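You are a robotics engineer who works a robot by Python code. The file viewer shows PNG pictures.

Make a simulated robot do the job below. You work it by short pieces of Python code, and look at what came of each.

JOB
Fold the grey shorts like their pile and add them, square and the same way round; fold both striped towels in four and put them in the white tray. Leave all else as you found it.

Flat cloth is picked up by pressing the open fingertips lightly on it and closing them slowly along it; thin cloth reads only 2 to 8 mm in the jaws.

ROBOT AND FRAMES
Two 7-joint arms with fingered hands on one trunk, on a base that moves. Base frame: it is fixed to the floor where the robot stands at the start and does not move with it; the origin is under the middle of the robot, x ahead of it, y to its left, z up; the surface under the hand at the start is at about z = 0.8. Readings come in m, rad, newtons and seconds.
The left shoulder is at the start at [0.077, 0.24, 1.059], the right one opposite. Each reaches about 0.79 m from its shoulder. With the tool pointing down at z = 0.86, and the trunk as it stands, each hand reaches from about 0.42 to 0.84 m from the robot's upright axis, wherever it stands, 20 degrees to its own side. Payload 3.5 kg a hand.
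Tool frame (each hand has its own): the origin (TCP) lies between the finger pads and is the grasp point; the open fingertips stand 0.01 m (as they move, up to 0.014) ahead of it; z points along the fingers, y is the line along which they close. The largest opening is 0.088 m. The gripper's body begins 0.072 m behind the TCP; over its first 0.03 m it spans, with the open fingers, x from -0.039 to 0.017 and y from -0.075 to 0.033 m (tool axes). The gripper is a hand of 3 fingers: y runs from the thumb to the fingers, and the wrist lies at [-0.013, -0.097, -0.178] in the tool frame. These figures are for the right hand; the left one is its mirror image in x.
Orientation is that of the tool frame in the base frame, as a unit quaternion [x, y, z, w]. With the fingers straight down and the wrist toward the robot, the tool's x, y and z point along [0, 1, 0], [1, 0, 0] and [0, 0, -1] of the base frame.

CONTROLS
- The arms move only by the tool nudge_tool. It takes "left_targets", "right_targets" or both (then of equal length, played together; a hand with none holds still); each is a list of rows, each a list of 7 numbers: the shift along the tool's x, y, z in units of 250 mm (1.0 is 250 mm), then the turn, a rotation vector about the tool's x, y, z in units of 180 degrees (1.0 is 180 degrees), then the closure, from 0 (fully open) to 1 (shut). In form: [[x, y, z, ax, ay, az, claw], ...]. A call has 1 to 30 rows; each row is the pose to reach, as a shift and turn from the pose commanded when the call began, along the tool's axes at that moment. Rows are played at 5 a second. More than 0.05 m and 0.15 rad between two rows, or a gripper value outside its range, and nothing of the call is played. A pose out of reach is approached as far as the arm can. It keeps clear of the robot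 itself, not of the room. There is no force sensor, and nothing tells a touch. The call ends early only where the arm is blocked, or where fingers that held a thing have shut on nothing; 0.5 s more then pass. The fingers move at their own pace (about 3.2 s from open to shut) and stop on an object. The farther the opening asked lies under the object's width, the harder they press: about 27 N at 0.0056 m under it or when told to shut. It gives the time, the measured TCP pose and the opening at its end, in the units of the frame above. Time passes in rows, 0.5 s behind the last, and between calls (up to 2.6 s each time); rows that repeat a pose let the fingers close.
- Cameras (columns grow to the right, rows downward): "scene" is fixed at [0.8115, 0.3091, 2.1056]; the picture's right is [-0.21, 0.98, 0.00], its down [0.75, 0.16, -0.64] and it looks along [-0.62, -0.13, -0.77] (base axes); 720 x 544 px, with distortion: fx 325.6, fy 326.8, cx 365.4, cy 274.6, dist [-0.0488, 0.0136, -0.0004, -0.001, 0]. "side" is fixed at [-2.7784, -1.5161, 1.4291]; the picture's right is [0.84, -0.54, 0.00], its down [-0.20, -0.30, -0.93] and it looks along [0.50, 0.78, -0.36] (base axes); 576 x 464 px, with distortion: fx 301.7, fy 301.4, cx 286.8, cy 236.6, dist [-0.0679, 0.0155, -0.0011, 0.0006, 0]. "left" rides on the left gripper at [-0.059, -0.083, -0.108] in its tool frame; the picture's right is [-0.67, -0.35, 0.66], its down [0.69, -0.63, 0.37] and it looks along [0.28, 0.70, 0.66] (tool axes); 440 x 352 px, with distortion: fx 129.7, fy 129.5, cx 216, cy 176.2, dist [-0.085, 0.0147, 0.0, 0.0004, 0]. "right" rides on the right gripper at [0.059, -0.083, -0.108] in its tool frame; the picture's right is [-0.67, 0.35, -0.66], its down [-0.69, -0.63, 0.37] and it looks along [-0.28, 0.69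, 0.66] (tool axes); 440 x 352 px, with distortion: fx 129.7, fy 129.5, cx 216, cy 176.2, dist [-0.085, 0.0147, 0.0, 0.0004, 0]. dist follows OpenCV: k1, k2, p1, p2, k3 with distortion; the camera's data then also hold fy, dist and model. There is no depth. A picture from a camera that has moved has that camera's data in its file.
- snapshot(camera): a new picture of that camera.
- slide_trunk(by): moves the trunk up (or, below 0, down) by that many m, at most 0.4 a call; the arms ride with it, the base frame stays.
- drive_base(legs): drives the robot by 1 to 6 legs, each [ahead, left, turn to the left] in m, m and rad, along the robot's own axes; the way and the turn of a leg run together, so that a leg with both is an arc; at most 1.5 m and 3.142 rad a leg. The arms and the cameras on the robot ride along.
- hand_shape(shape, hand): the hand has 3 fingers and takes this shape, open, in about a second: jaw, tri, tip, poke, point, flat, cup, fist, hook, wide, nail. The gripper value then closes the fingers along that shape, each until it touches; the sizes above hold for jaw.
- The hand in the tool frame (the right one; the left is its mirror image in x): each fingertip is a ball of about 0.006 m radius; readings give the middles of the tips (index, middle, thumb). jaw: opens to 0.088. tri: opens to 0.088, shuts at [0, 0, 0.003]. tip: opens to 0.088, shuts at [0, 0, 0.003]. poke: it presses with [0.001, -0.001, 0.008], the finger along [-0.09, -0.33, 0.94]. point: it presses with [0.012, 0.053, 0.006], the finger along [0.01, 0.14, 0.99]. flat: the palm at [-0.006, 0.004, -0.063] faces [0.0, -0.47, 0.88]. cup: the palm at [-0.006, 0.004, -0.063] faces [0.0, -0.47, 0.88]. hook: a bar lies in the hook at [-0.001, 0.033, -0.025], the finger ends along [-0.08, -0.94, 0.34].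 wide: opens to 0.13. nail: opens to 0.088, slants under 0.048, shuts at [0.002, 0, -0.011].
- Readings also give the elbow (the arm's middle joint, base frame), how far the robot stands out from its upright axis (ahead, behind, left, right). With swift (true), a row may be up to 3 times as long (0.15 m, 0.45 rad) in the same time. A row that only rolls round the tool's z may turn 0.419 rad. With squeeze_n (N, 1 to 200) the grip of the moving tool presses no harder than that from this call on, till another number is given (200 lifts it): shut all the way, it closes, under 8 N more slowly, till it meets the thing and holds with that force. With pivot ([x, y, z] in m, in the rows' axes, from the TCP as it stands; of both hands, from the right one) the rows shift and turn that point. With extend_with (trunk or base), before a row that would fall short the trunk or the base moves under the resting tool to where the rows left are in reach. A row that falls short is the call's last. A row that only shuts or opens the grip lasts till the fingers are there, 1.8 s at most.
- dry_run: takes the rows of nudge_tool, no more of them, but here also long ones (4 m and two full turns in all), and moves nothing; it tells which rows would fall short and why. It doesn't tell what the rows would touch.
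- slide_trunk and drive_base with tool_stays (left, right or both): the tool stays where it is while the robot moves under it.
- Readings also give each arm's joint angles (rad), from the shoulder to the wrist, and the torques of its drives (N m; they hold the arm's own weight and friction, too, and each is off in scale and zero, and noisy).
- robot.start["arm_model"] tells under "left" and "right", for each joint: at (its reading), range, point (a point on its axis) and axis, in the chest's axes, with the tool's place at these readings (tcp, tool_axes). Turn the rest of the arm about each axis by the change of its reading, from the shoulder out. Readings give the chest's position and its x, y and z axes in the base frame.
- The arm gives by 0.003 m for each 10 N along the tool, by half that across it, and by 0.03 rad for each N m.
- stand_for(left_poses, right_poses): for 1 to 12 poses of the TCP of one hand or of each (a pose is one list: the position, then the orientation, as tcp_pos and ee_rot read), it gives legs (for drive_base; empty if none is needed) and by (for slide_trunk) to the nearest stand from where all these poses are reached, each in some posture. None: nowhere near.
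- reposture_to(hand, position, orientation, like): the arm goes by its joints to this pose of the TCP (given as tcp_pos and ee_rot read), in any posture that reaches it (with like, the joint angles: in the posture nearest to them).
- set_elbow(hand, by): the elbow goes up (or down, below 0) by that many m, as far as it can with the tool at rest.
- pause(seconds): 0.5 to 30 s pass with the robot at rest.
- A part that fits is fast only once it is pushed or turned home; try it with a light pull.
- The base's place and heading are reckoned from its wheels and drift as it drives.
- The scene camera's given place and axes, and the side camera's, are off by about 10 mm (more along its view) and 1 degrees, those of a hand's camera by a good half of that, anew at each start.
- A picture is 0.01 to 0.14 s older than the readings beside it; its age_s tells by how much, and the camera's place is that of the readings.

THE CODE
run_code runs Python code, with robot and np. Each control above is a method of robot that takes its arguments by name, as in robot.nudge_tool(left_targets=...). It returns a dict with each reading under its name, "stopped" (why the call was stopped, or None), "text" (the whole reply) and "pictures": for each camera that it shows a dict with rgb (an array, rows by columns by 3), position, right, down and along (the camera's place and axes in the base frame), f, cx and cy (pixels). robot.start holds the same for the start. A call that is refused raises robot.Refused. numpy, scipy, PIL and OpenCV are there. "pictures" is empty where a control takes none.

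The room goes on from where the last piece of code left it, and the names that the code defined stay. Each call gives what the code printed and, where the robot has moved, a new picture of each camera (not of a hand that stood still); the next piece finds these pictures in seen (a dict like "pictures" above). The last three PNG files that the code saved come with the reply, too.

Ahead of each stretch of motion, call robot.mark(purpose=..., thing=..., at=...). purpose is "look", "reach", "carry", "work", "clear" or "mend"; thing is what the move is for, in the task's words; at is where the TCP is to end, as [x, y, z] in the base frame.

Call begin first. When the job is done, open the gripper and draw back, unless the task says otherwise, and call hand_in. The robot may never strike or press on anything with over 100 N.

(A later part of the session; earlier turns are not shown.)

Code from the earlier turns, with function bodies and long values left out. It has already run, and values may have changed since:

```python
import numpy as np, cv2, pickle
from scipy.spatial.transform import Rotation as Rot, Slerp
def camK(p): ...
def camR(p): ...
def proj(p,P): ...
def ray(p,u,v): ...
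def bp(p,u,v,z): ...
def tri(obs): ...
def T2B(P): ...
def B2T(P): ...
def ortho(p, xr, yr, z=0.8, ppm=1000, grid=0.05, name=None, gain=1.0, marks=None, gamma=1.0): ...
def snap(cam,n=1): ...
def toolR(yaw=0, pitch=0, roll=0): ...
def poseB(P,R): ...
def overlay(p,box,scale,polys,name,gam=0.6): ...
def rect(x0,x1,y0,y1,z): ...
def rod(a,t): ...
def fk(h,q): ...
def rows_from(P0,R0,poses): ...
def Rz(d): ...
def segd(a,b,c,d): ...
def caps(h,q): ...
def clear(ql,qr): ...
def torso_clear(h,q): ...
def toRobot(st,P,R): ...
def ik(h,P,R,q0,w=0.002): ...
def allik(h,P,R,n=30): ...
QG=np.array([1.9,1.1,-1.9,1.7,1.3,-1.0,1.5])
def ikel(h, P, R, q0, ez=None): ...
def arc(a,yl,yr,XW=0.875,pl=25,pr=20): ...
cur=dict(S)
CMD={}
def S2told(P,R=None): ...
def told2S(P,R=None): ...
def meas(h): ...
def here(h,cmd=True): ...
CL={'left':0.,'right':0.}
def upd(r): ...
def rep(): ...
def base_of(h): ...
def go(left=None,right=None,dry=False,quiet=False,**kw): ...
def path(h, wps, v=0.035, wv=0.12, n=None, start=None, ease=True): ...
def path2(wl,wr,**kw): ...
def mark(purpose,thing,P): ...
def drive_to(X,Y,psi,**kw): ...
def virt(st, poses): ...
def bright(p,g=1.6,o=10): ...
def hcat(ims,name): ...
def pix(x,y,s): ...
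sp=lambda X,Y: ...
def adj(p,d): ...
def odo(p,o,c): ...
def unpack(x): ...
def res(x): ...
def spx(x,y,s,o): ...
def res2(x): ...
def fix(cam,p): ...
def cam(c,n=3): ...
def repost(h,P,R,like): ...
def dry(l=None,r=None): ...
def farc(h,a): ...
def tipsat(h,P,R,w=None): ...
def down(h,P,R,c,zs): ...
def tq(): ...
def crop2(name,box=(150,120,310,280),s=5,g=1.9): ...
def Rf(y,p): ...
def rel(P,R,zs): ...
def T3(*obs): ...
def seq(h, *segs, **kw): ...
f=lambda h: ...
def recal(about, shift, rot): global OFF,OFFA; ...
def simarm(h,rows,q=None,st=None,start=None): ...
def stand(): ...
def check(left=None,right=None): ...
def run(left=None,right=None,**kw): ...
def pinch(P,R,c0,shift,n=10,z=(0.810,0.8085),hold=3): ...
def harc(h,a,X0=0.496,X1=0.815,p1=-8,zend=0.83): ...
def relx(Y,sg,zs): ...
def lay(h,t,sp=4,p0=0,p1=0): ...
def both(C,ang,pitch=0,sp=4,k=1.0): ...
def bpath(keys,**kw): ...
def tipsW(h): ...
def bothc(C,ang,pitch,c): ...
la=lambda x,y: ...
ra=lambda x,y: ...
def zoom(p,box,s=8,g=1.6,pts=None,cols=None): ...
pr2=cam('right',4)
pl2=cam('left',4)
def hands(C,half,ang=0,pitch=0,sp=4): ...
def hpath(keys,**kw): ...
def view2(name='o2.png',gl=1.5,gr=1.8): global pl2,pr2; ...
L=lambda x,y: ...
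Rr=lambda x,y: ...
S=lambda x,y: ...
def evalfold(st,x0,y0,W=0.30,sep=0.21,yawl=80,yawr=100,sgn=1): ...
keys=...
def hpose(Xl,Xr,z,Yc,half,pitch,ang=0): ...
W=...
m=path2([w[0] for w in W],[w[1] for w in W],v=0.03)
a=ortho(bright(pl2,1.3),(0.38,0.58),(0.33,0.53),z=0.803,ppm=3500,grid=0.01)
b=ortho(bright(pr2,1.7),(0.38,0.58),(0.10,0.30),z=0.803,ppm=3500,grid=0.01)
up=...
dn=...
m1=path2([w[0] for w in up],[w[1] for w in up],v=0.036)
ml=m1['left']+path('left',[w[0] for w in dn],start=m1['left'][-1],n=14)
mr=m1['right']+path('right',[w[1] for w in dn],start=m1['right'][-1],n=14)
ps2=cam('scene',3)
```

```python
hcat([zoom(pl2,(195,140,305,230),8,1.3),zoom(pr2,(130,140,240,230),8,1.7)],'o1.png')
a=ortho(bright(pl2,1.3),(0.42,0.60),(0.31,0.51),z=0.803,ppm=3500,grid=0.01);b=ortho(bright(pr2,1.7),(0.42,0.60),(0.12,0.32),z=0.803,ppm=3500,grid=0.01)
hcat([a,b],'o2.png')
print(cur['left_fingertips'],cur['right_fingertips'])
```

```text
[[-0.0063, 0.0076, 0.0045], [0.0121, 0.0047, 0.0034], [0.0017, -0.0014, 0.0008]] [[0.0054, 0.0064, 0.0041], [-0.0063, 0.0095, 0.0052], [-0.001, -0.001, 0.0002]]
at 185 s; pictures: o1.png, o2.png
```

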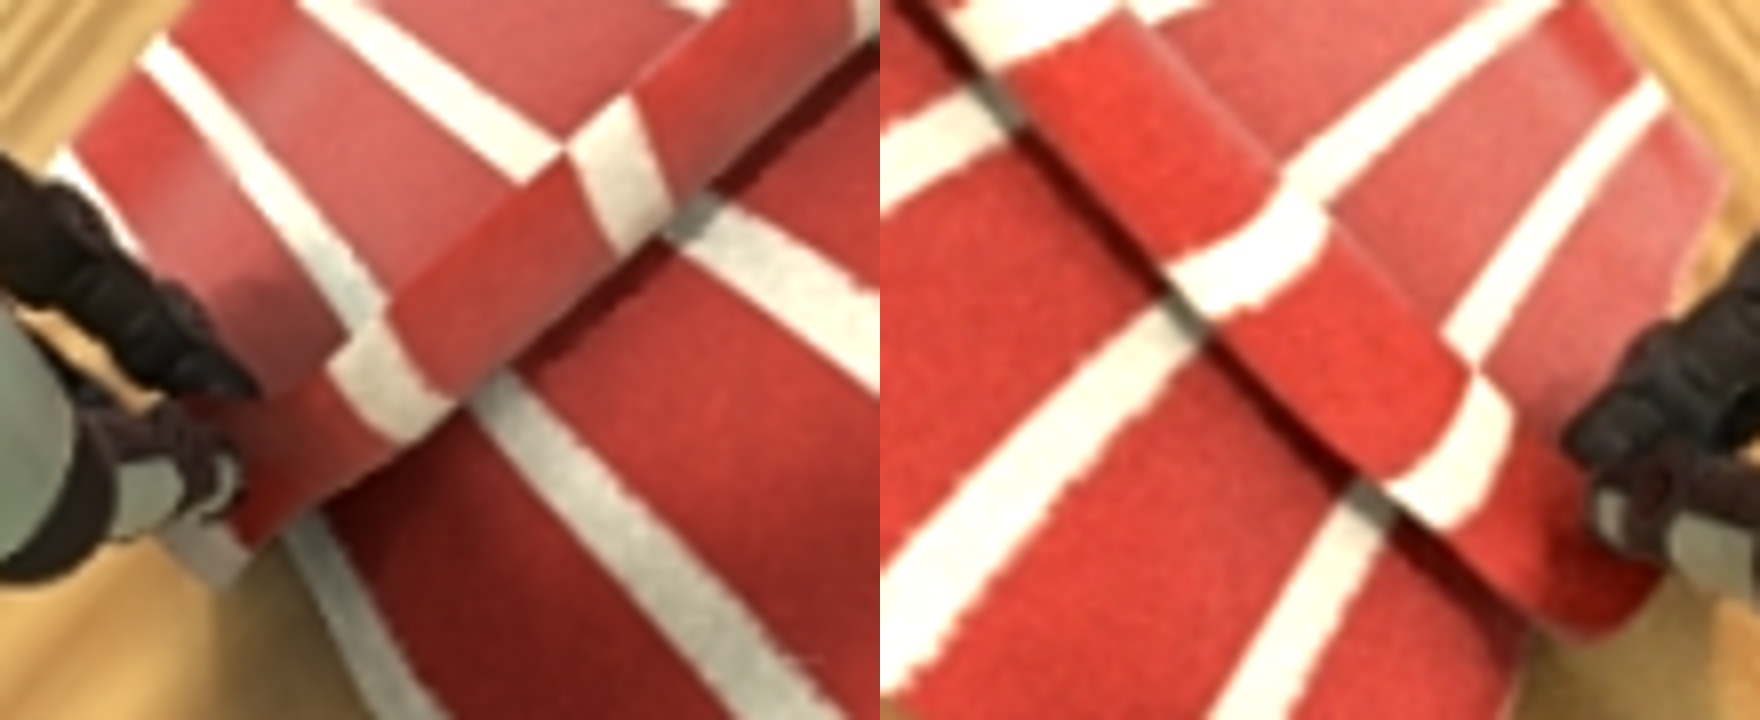

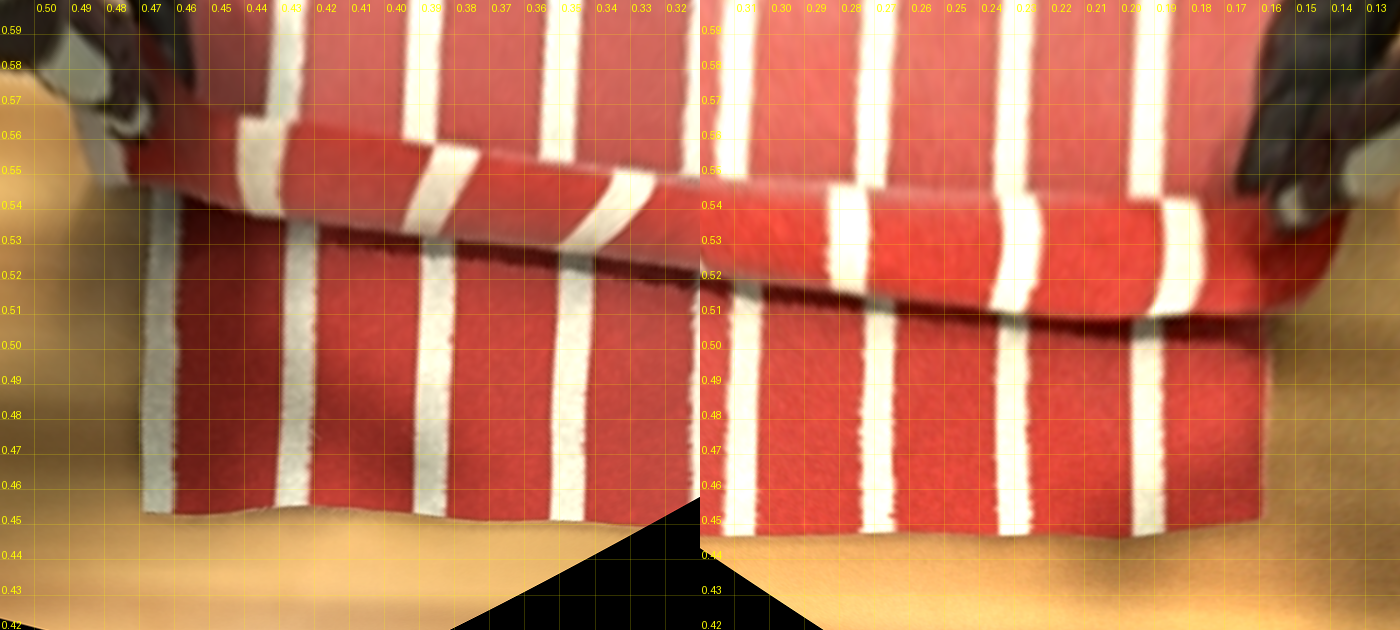

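```python
a=hpose(0.512,0.492,0.828,0.314,0.141,8,-2);b=hpose(0.490,0.474,0.8235,0.314,0.141,7,-1)
m=path2([a[0],b[0]],[a[1],b[1]],v=0.011)
def letgo(p,w=0.024,n=5,stroke=0.045,zs=0.821,up=0.05,sgn=-1):
    P,R,_=p;d=np.r_[R[:2,1]/np.linalg.norm(R[:2,1]),0]*sgn;c=1-w/0.088;out=[]
    for i in range(1,n+1):
        t=i/n;out.append((P+d*w/2*t,R,1+(c-1)*t))
    Q=P+d*w/2
    for i in range(1,5):
        t=i/4;q=Q+d*stroke*t;q[2]=P[2]+(zs-P[2])*min(1,2*t);out.append((q,R,c))
    q=out[-1][0]
    out+= [(q+d*0.008+[0,0,up*0.3],R,c),(q+d*0.01+[0,0,up*0.7],R,c),(q+d*0.01+[0,0,up],R,c)]
    return out
mark('work','red striped towel (first fold)',b[0][0])
ll=m['left']+letgo(b[0],stroke=0.04,zs=0.822);rr=m['right']+letgo(b[1],stroke=0.028,zs=0.822)
run(ll,rr)
view2()
ps2=cam('scene',3);ortho(bright(ps2,1.3),(0.35,0.8),(0.05,0.55),z=0.806,ppm=1800,grid=0.02,name='o3.png')
```

```text
every row is in reach | left n17 elbow z>=1.10 Y 0.71..0.74 j4<=2.48 err 0.001 | right n17 elbow z>=1.07 Y -0.13..-0.12 j4<=2.37 err 0.000
NOT RUN
at 187 s; pictures: scene, side, o2.png, o3.png
```

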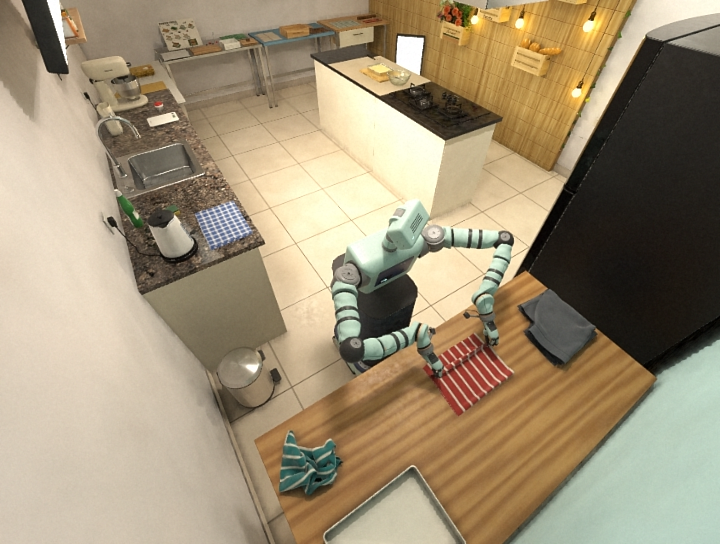

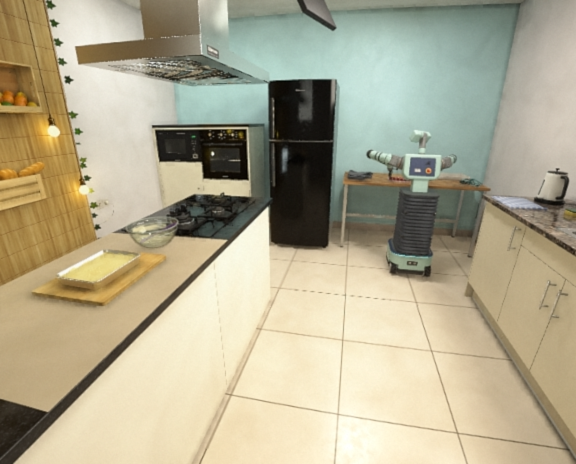

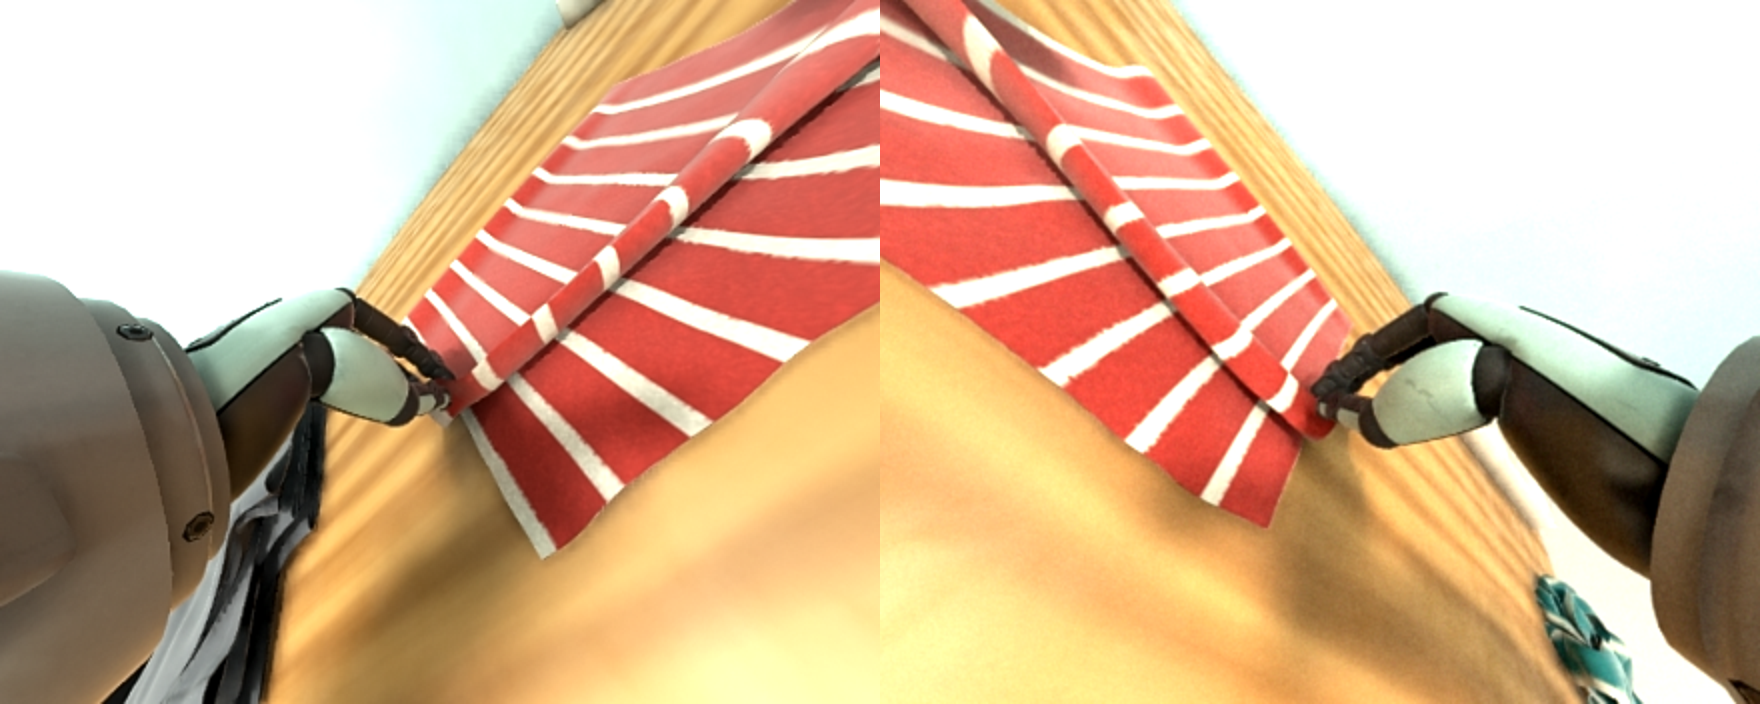

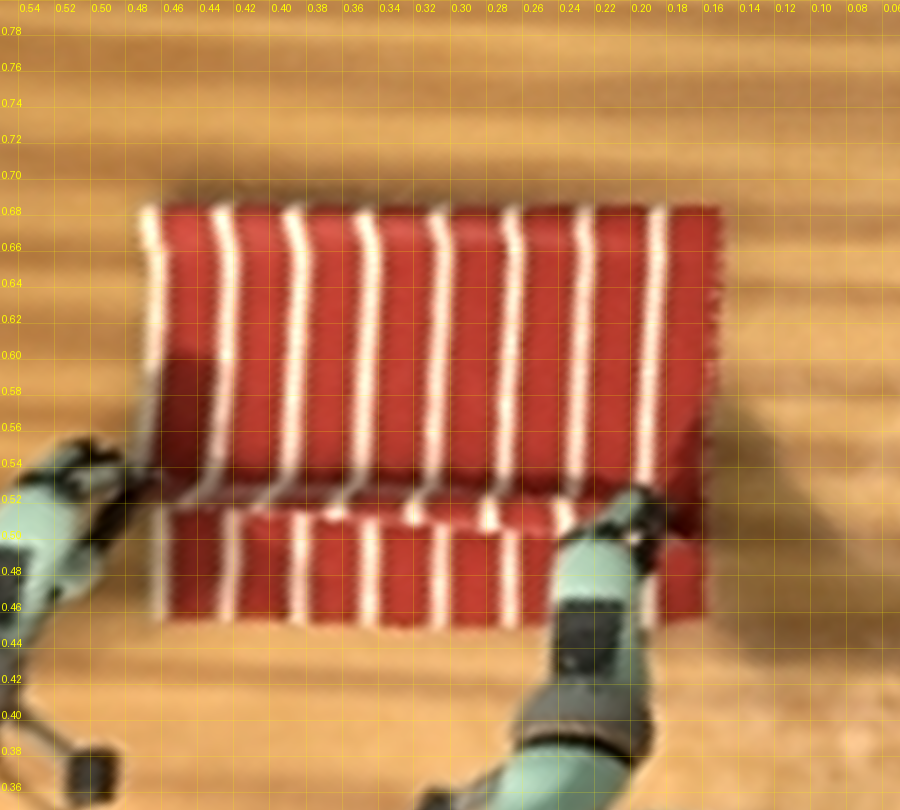

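```python
def letgo(p,w=0.024,n=5,stroke=0.045,zs=0.821,up=0.05,sgn=-1,dpitch=0,back=0.004):
    P,R,_=p;d=np.r_[R[:2,1]/np.linalg.norm(R[:2,1]),0]*sgn;c=1-w/0.088;out=[]
    RR=lambda t:R@Rot.from_euler('x',-dpitch*t,degrees=True).as_matrix()
    for i in range(1,n+1):
        t=i/n;out.append((P+d*w/2*t,RR(0.5*t),1+(c-1)*t))
    Q=P+d*w/2
    for i in range(1,5):
        t=i/4;q=Q+d*stroke*t;q[2]=P[2]+(zs-P[2])*min(1,2*t);out.append((q,RR(0.5+0.5*t),c))
    q=out[-1][0]
    out+= [(q+d*back+[0,0,up*0.3],RR(1),c),(q+d*back+[0,0,up*0.7],RR(1),c),(q+d*back+[0,0,up],RR(1),c)]
    return out
ll=m['left']+letgo(b[0],stroke=0.04,zs=0.8215,dpitch=-9);rr=m['right']+letgo(b[1],stroke=0.028,zs=0.8215,dpitch=-9)
if run(ll,rr):
    view2()
    ps2=cam('scene',3);ortho(bright(ps2,1.3),(0.35,0.8),(0.05,0.55),z=0.806,ppm=1800,grid=0.02,name='o3.png')
```

```text
every row is in reach | left n17 elbow z>=1.10 Y 0.71..0.73 j4<=2.37 err 0.000 | right n17 elbow z>=1.07 Y -0.13..-0.12 j4<=2.26 err 0.000
t 194.1 stopped None stand [-0.041  0.255 -0.206] chest z 1.0681
left [0.4334 0.4604 0.872 ] w 0.0237 cmd-meas [ 0.8 -0.6 -0.5] rot 0.002 yaw -5 z [-0.03  0.   -1.  ] q [ 1.8   1.46 -1.65  2.37  1.3  -1.27  1.8 ] elbow [0.23 0.73 1.15]
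right [0.4302 0.1724 0.8714] w 0.0227 cmd-meas [-0.1 -1.7  0.1] rot 0.003 yaw 3 z [-0.03 -0.   -1.  ] q [ 1.81  0.99 -1.51  2.26  1.46 -1.65  2.22] elbow [ 0.33 -0.12  1.12]
at 194 s; pictures: scene, right, left, side, o2.png, o3.png
```

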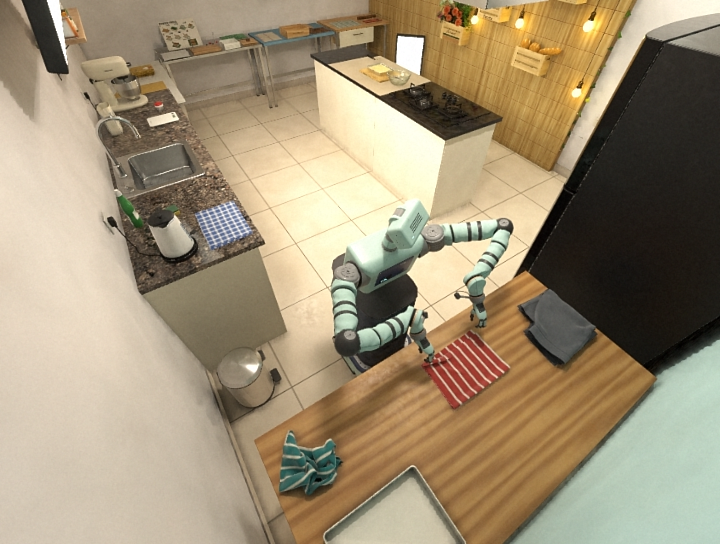

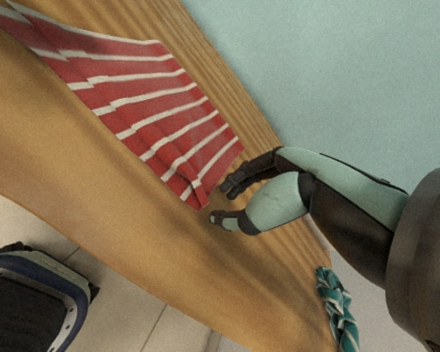

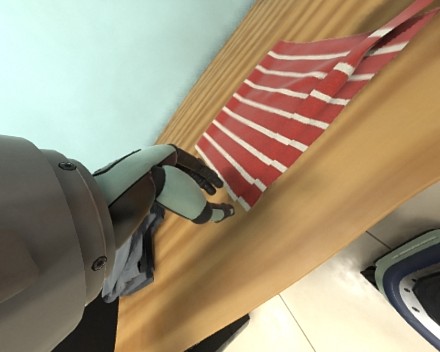

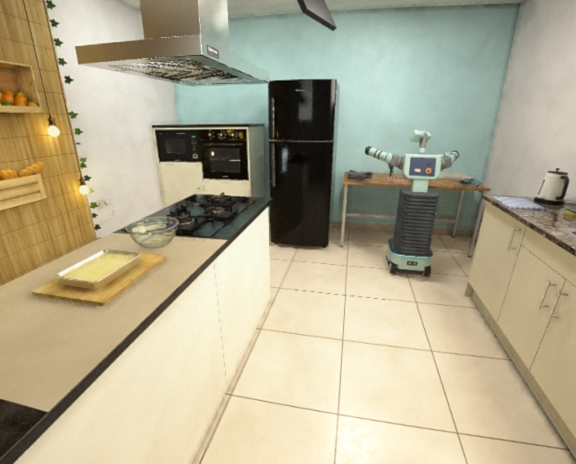

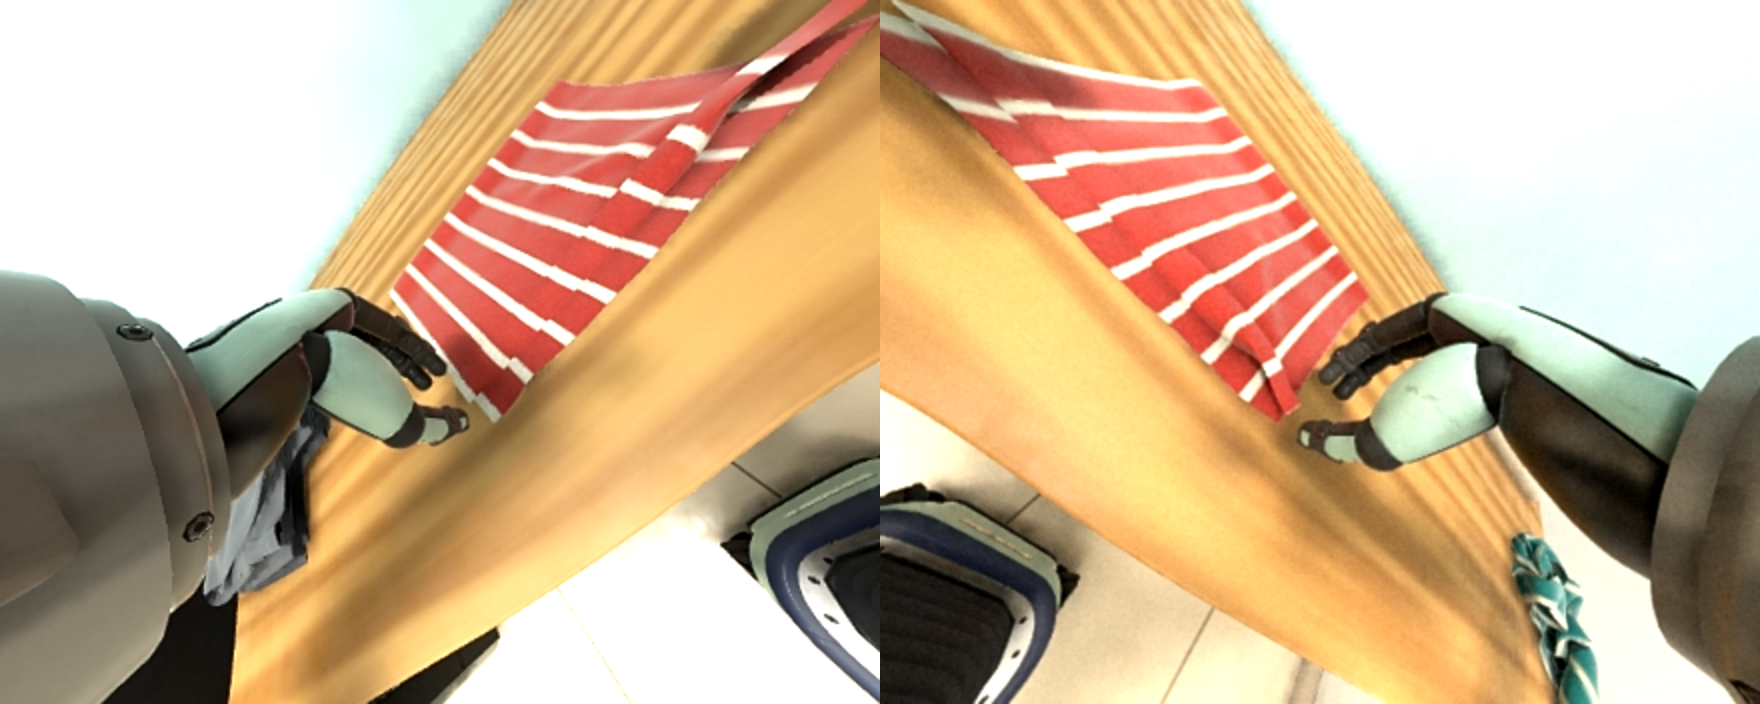

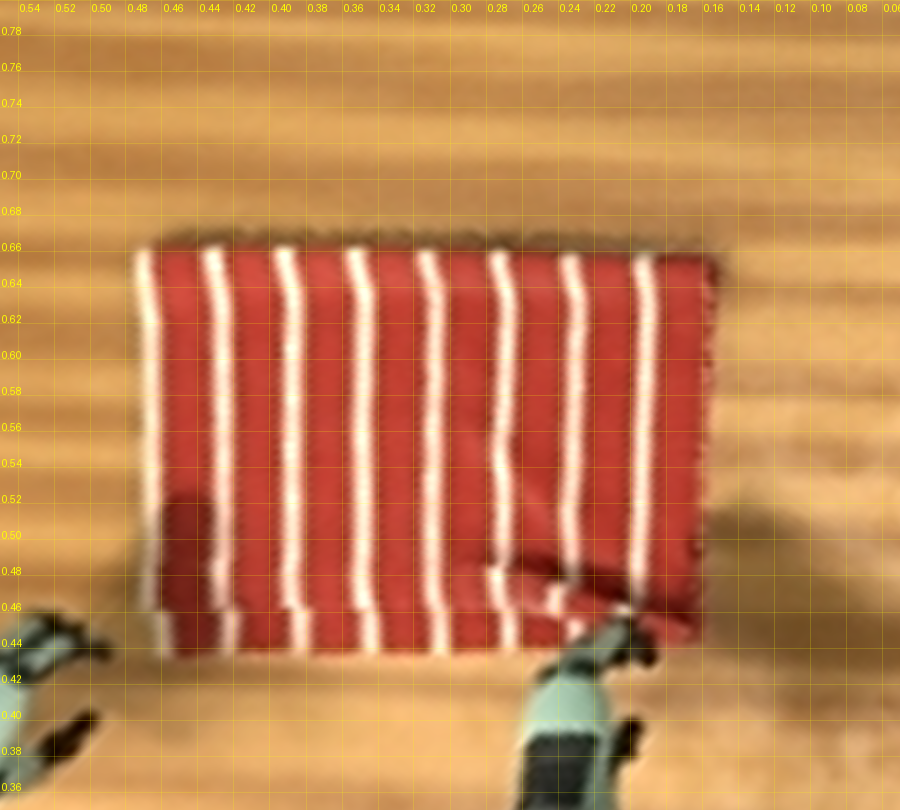

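```python
hcat([zoom(pl2,(210,130,320,230),8,1.3),zoom(pr2,(120,130,230,230),8,1.7)],'o1.png')
hcat([zoom(pl2,(300,0,440,120),6,1.3),zoom(pr2,(0,0,140,120),6,1.7)],'o3.png')
a=ortho(bright(pl2,1.3),(0.40,0.58),(0.31,0.51),z=0.805,ppm=3500,grid=0.01);b=ortho(bright(pr2,1.7),(0.40,0.58),(0.12,0.32),z=0.805,ppm=3500,grid=0.01)
hcat([a,b],'o2.png')
```

```text
at 194 s; pictures: o1.png, o3.png, o2.png
```

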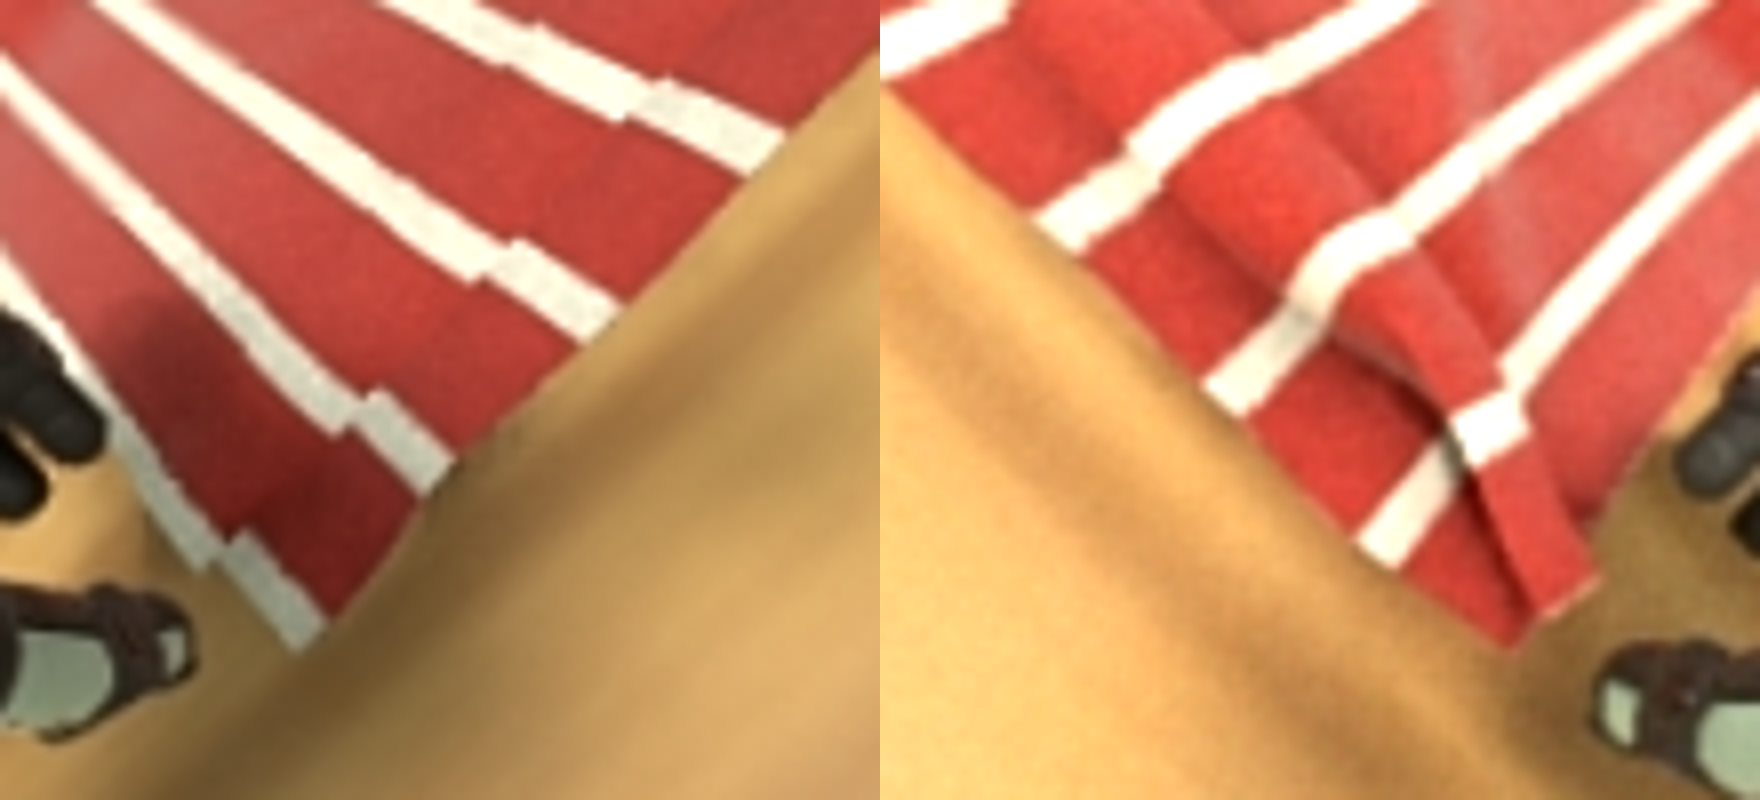

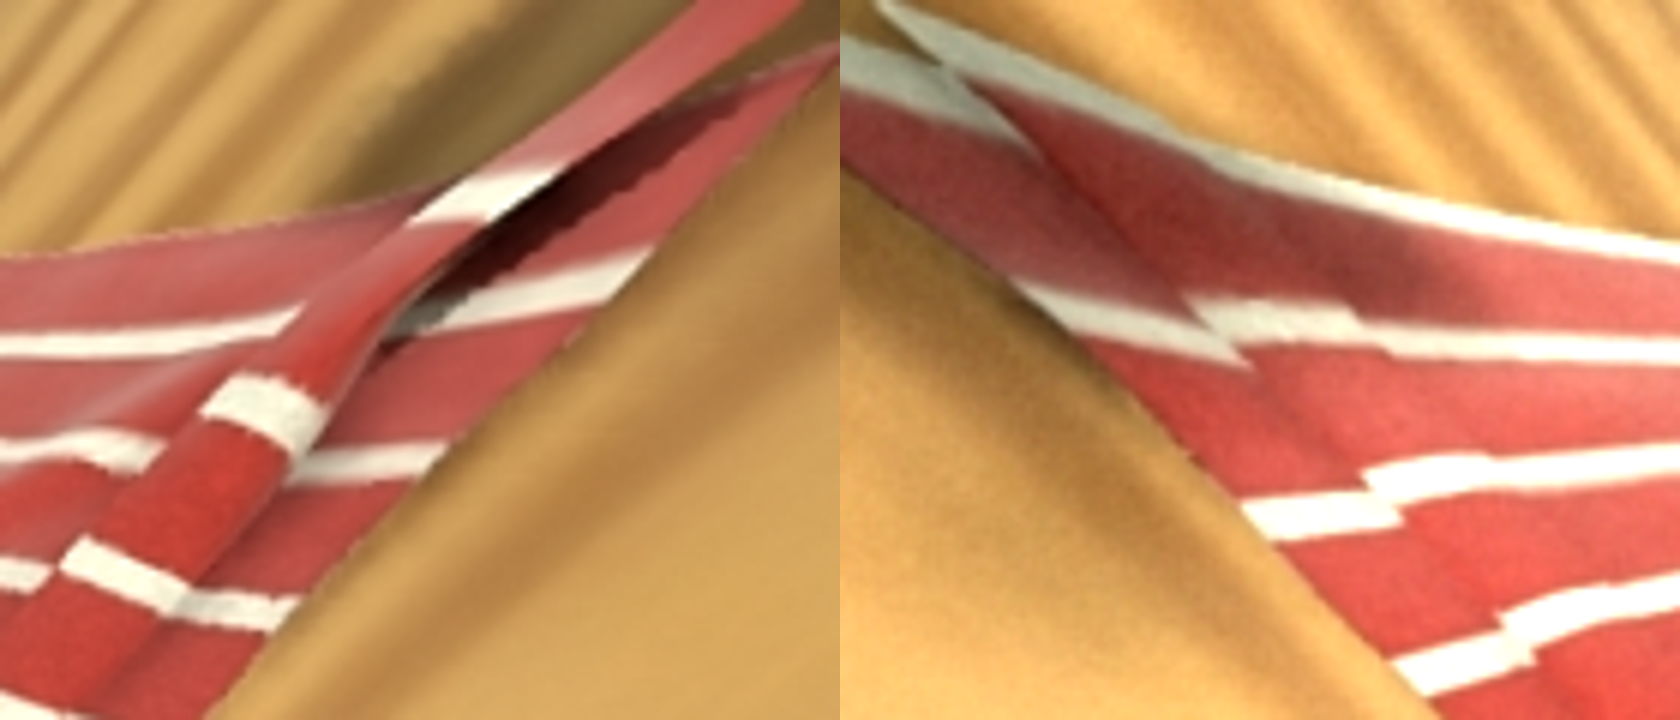

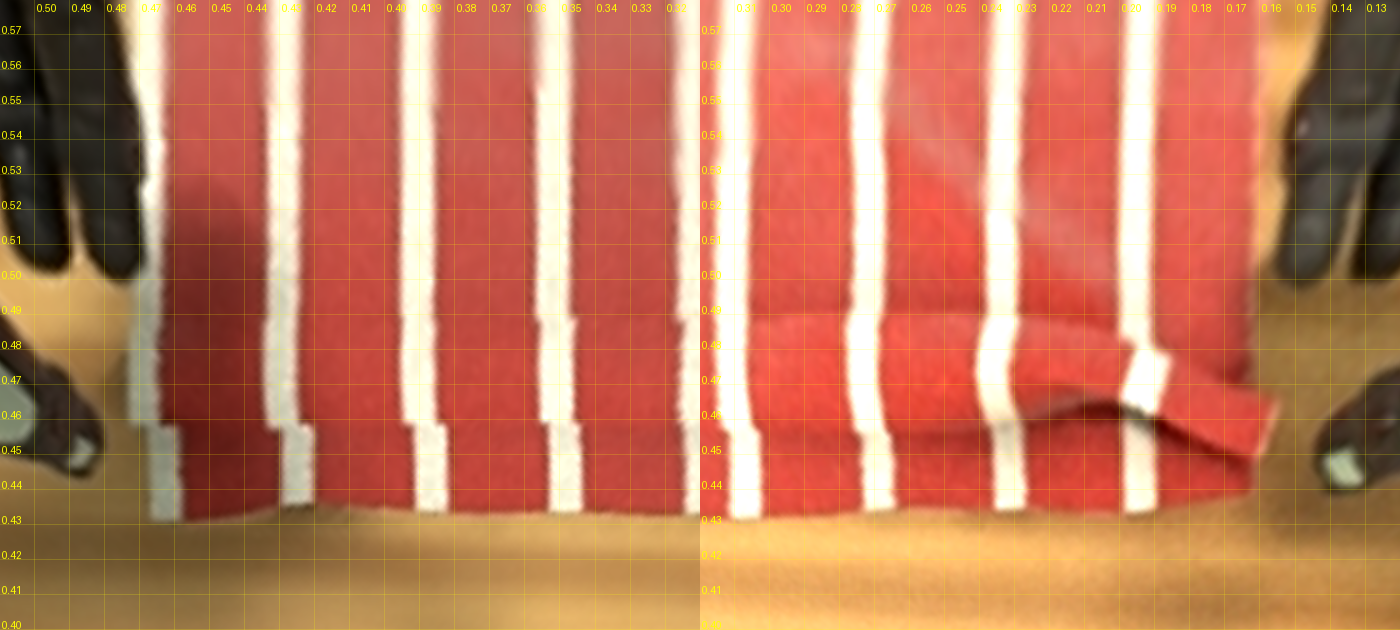

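```python
ps2=cam('scene',6)
L=lambda x,y:(pl2,spx(x,y,6,np.array([300,0])));Rr=lambda x,y:(pr2,spx(x-880,y,8,np.array([120,130])))
print('s7 edge',T3(L(440,198),Rr(1515,405)));print('s7 bulge',T3(L(530,192),Rr(1462,440)))
print('s6 edge',T3(L(220,393),Rr(1398,225)));print('s6 bulge',T3(L(315,435),Rr(1312,305)))
print('s5 edge',T3(L(75,553),Rr(1270,75)));print('s5 fold',T3(L(180,598),Rr(1145,165)))
print('s7 lower edge',T3(L(630,275),Rr(1375,555)))
print(cur['right_fingertips'])
ortho(bright(ps2,1.4),(0.40,0.54),(0.12,0.34),z=0.815,ppm=5000,grid=0.01,name='o1.png')
```

```text
s7 edge (array([0.4653, 0.1959, 0.8244]), [array([0.4, 0.2]), array([ 0.3, -0.3])])
s7 bulge (array([0.4518, 0.1993, 0.824 ]), [array([0.3, 0.1]), array([ 0.2, -0.2])])
s6 edge (array([0.4762, 0.2335, 0.8212]), [array([0.1, 0.1]), array([ 0.1, -0.1])])
s6 bulge (array([0.4572, 0.2331, 0.8111]), [array([-0., -0.]), array([-0.,  0.])])
s5 edge (array([0.4852, 0.2703, 0.8117]), [array([-0.2, -0.2]), array([-0.2,  0.1])])
s5 fold (array([0.4583, 0.2707, 0.8033]), [array([0.4, 0.3]), array([ 0.4, -0.3])])
s7 lower edge (array([0.4369, 0.1933, 0.8014]), [array([0.8, 0.1]), array([ 0.4, -0.4])])
[[0.0045, 0.0177, 0.0041], [-0.0083, 0.0183, 0.0032], [0.0006, -0.0186, 0.0021]]
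at 194 s; pictures: o1.png
```

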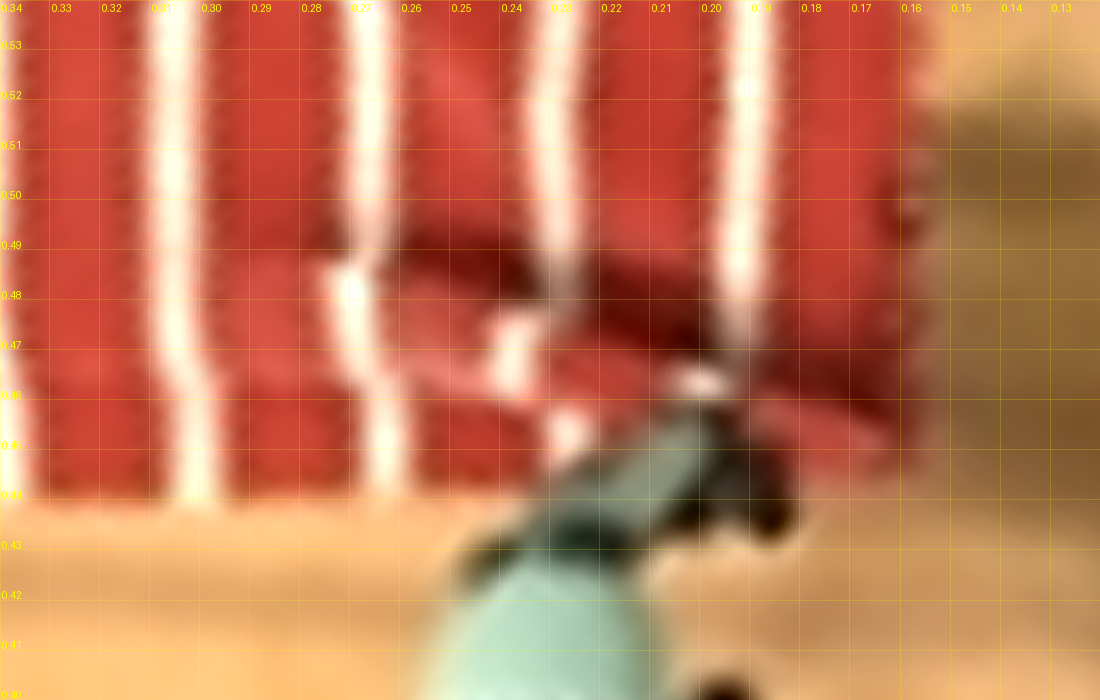

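```python
Rp=toolR(3,-4);wp=0.05;cp=1-wp/0.088
def tipTCP(x,y,z=0.813,R=Rp,w=wp): return np.array([x,y,z])-R@np.array([-0.002,w/2+0.006,0.004])
rr=seq('right',([(tipTCP(0.481,0.174,0.845),Rp,cp),(tipTCP(0.482,0.174,0.8135),Rp,cp)],0.012),([(tipTCP(0.462,0.180),Rp,cp),(tipTCP(0.453,0.20),Rp,cp),(tipTCP(0.455,0.275),Rp,cp)],0.012))
Pl,Rl=here('left')
ll=path('left',[(np.array([0.45,0.53,0.90]),toolR(-8,0),CL['left'])],n=len(rr))
mark('mend','red striped towel (lip)',rr[-1][0])
if run(ll,rr):
    view2()
    ps2=cam('scene',3);ortho(bright(ps2,1.3),(0.35,0.8),(0.05,0.55),z=0.806,ppm=1800,grid=0.02,name='o3.png')
```

```text
every row is in reach | left n18 elbow z>=1.14 Y 0.73..0.76 j4<=2.37 err 0.000 | right n18 elbow z>=1.08 Y -0.12..-0.02 j4<=2.23 err 0.000
t 198.7 stopped None stand [-0.041  0.255 -0.202] chest z 1.0677
left [0.4498 0.5305 0.9001] w 0.0237 cmd-meas [ 0.2 -0.5 -0.1] rot 0.010 yaw -8 z [-0.   -0.01 -1.  ] q [ 1.78  1.7  -1.61  2.3   1.4  -1.05  1.37] elbow [0.17 0.76 1.16]
right [0.4252 0.2765 0.8191] w 0.0486 cmd-meas [-0.9 -1.1  0.1] rot 0.003 yaw 3 z [-0.07 -0.   -1.  ] q [ 1.79  0.59 -1.56  1.98  1.45 -1.7   2.37] elbow [ 0.36 -0.02  1.08]
at 199 s; pictures: scene, right, left, side, o2.png, o3.png
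```

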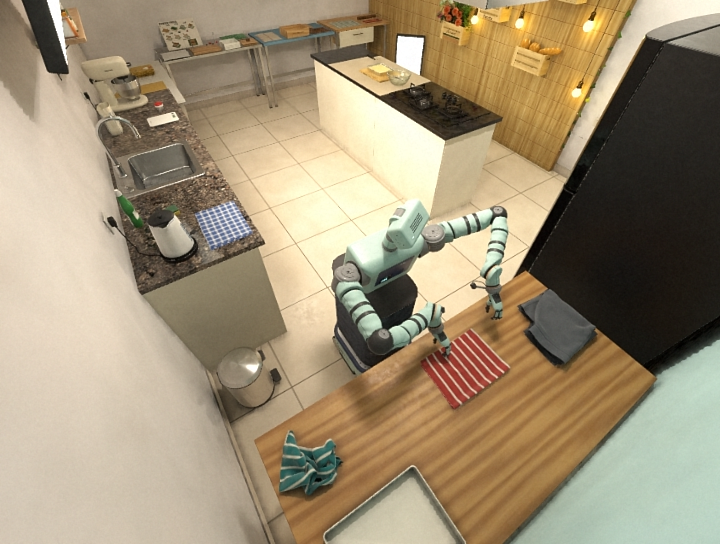

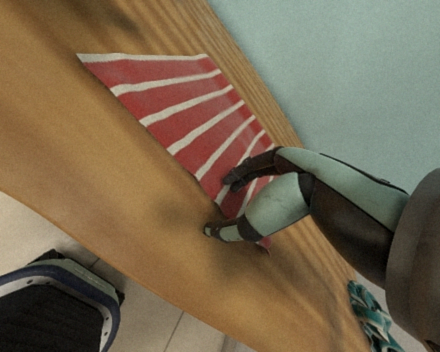

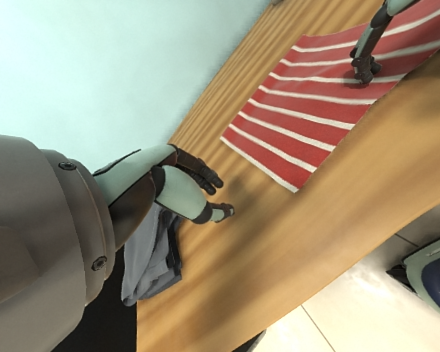

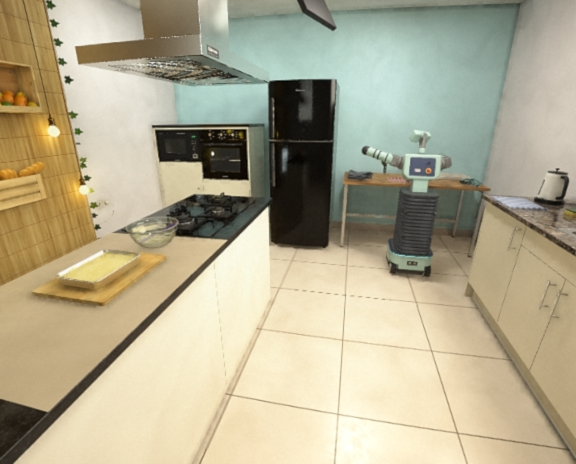

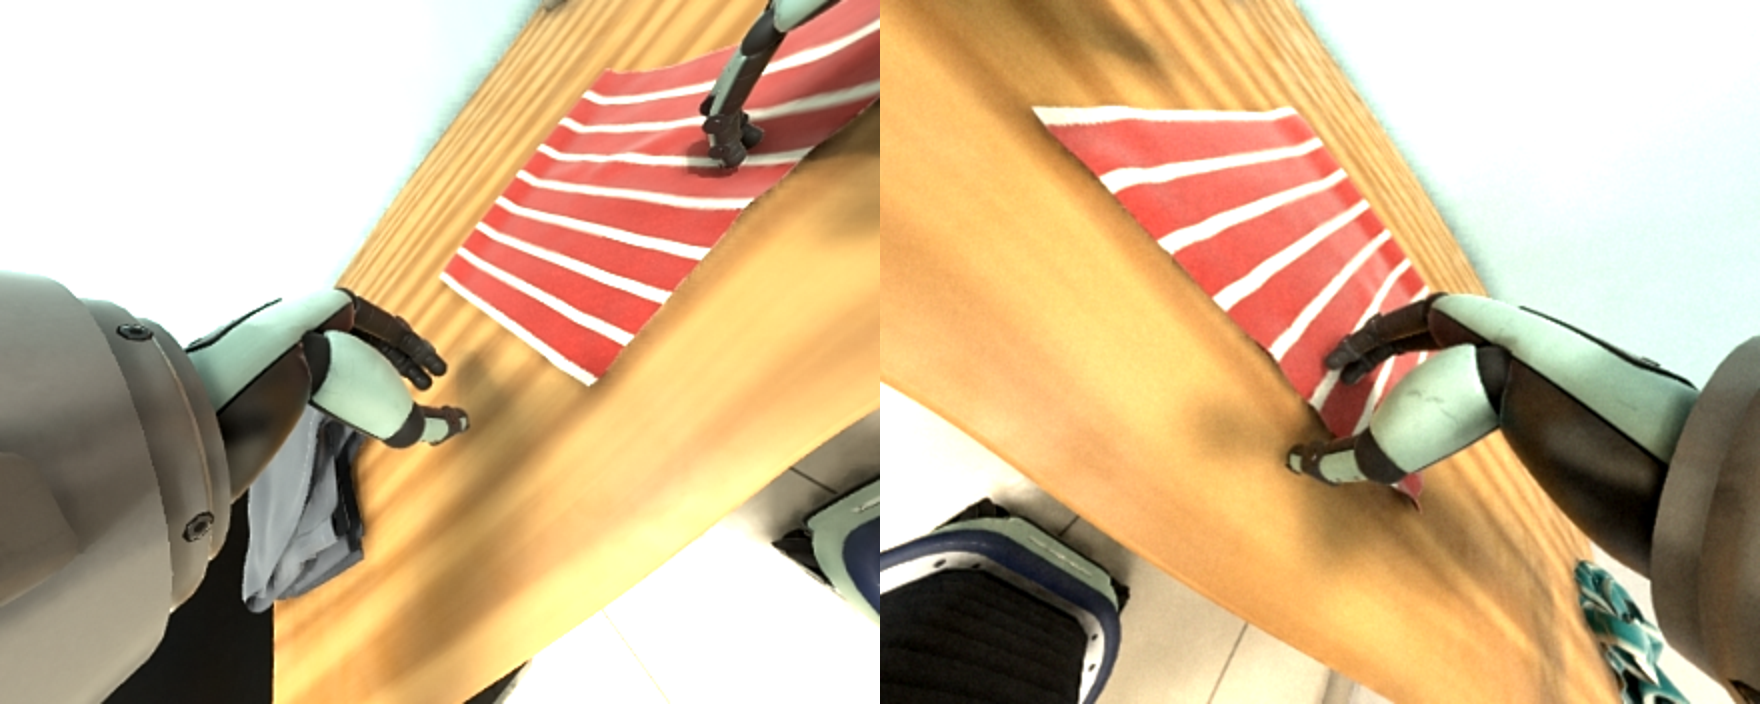

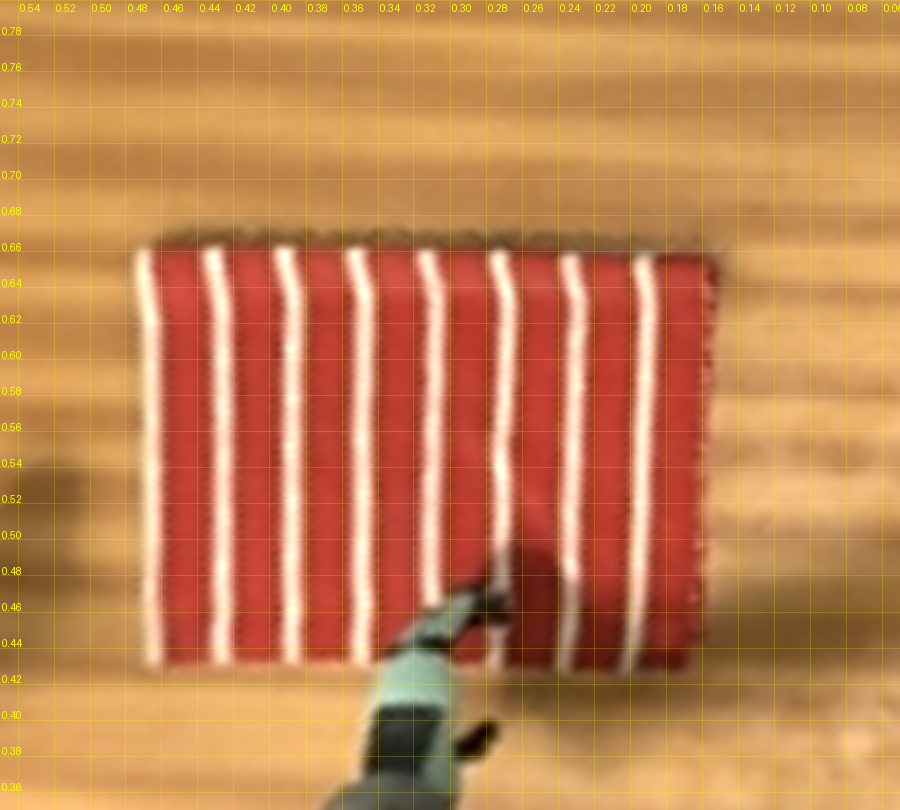

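```python
def evalseq(st,ll,rr):
    res=[];Q={}
    for h,rows in(('left',ll),('right',rr)):
        q,e=ikel(h,*toRobot(st,rows[0][0],rows[0][1]),QG)
        o=simarm(h,rows,q=q,st=st);Q[h]=[a[0] for a in o];q=np.array(Q[h])
        res.append('%s err %.3f el %.2f j2 %.2f..%.2f j4 %.2f..%.2f j7 %.2f..%.2f'%(h[0],max(a[1] for a in o),min(a[2][2] for a in o),q[:,1].min(),q[:,1].max(),q[:,3].min(),q[:,3].max(),q[:,6].min(),q[:,6].max()))
    return ' | '.join(res)+' clr %.3f'%min(clear(a,b) for a,b in zip(Q['left'],Q['right']))
YZ=[(0.175,0.87),(0.175,0.81),(0.24,0.88),(0.32,0.95),(0.39,0.89),(0.455,0.83),(0.50,0.83),(0.48,0.87),(0.4,0.87),(0.33,0.86),(0.33,0.81)]
for yl,yr in((70,95),(62,92)):
  for st in ([0.1,0.02,42],[0.1,0.06,38],[0.1,0.0,48],[0.08,0.03,42]):
    print(yl,yr,st,evalseq(np.array(st),[(np.array([0.452,y,z]),toolR(yl,6),1) for y,z in YZ],[(np.array([0.637,y,z]),toolR(yr,6),1) for y,z in YZ]))
```

```text
70 95 [0.1, 0.02, 42] l err 0.000 el 1.22 j2 -0.24..0.51 j4 1.68..1.95 j7 2.61..2.97 | r err 0.000 el 1.05 j2 0.45..1.62 j4 0.70..2.06 j7 -0.35..-0.05 clr 0.061
70 95 [0.1, 0.06, 38] l err 0.000 el 1.22 j2 -0.29..0.47 j4 1.64..2.02 j7 2.70..2.97 | r err 0.000 el 1.07 j2 0.50..1.63 j4 0.87..2.06 j7 -0.50..-0.12 clr 0.052
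70 95 [0.1, 0.0, 48] l err 0.000 el 1.20 j2 -0.22..0.51 j4 1.63..1.84 j7 2.47..2.97 | r err 0.000 el 1.06 j2 0.60..1.75 j4 0.82..2.10 j7 -0.28..0.01 clr 0.061
70 95 [0.08, 0.03, 42] l err 0.000 el 1.20 j2 -0.24..0.53 j4 1.57..1.86 j7 2.58..2.97 | r err 0.000 el 1.05 j2 0.46..1.64 j4 0.65..2.00 j7 -0.56..-0.17 clr 0.061
62 92 [0.1, 0.02, 42] l err 0.000 el 1.22 j2 -0.20..0.59 j4 1.76..2.01 j7 2.55..2.97 | r err 0.000 el 1.06 j2 0.47..1.63 j4 0.75..2.08 j7 -0.23..0.09 clr 0.072
62 92 [0.1, 0.06, 38] l err 0.000 el 1.22 j2 -0.26..0.55 j4 1.72..2.08 j7 2.67..2.97 | r err 0.000 el 1.07 j2 0.51..1.64 j4 0.91..2.09 j7 -0.32..0.01 clr 0.054
62 92 [0.1, 0.0, 48] l err 0.000 el 1.20 j2 -0.17..0.59 j4 1.71..1.90 j7 2.39..2.96 | r err 0.000 el 1.06 j2 0.61..1.76 j4 0.86..2.13 j7 -0.15..0.22 clr 0.065
62 92 [0.08, 0.03, 42] l err 0.000 el 1.20 j2 -0.19..0.62 j4 1.66..1.93 j7 2.51..2.97 | r err 0.000 el 1.06 j2 0.48..1.65 j4 0.71..2.02 j7 -0.39..-0.05 clr 0.070
at 199 s; pictures: none, as the robot has not moved
```

```python
ST2=np.array([0.1,0.02,46]);RL2=toolR(68,7);RR2=toolR(93,7);c2=1-0.036/0.088
vl,vr=virt(ST2,[(np.array([0.452,0.172,0.875]),RL2,c2),(np.array([0.637,0.168,0.875]),RR2,c2)])
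print(vl[0],vr[0])
Pr,Rr_=here('right')
m=path2([(np.array([0.42,0.44,0.90]),toolR(-2,2),c2),vl],[(Pr+[0.005,-0.035,0.055],toolR(12,0),c2),vr],v=0.042)
mark('reach','red striped towel (side corners)',[0.452,0.172,0.875])
if run(**m):
    drive_to(*ST2);CMD.clear()
    view2()
    ps2=cam('scene',3)
    a=ortho(bright(pl2,1.3),(0.40,0.70),(0.10,0.50),z=0.805,ppm=2000,grid=0.02);b=ortho(bright(pr2,1.7),(0.40,0.70),(0.10,0.50),z=0.805,ppm=2000,grid=0.02)
    hcat([a,b],'o1.png')
```

```text
[0.31277623 0.10654933 0.875     ] [ 0.4379314  -0.02974882  0.875     ]
left hand would fall short: row 11, 12, 13 (row 11: the arm would meet the robot's body; short by 0.039 m and 0.052 rad | left n13 elbow z>=1.15 Y 0.27..0.76 j4<=2.48 err 0.001 | right n13 elbow z>=1.09 Y -0.27..-0.03 j4<=2.33 err 0.000
NOT RUN
at 199 s; pictures: scene, side
```

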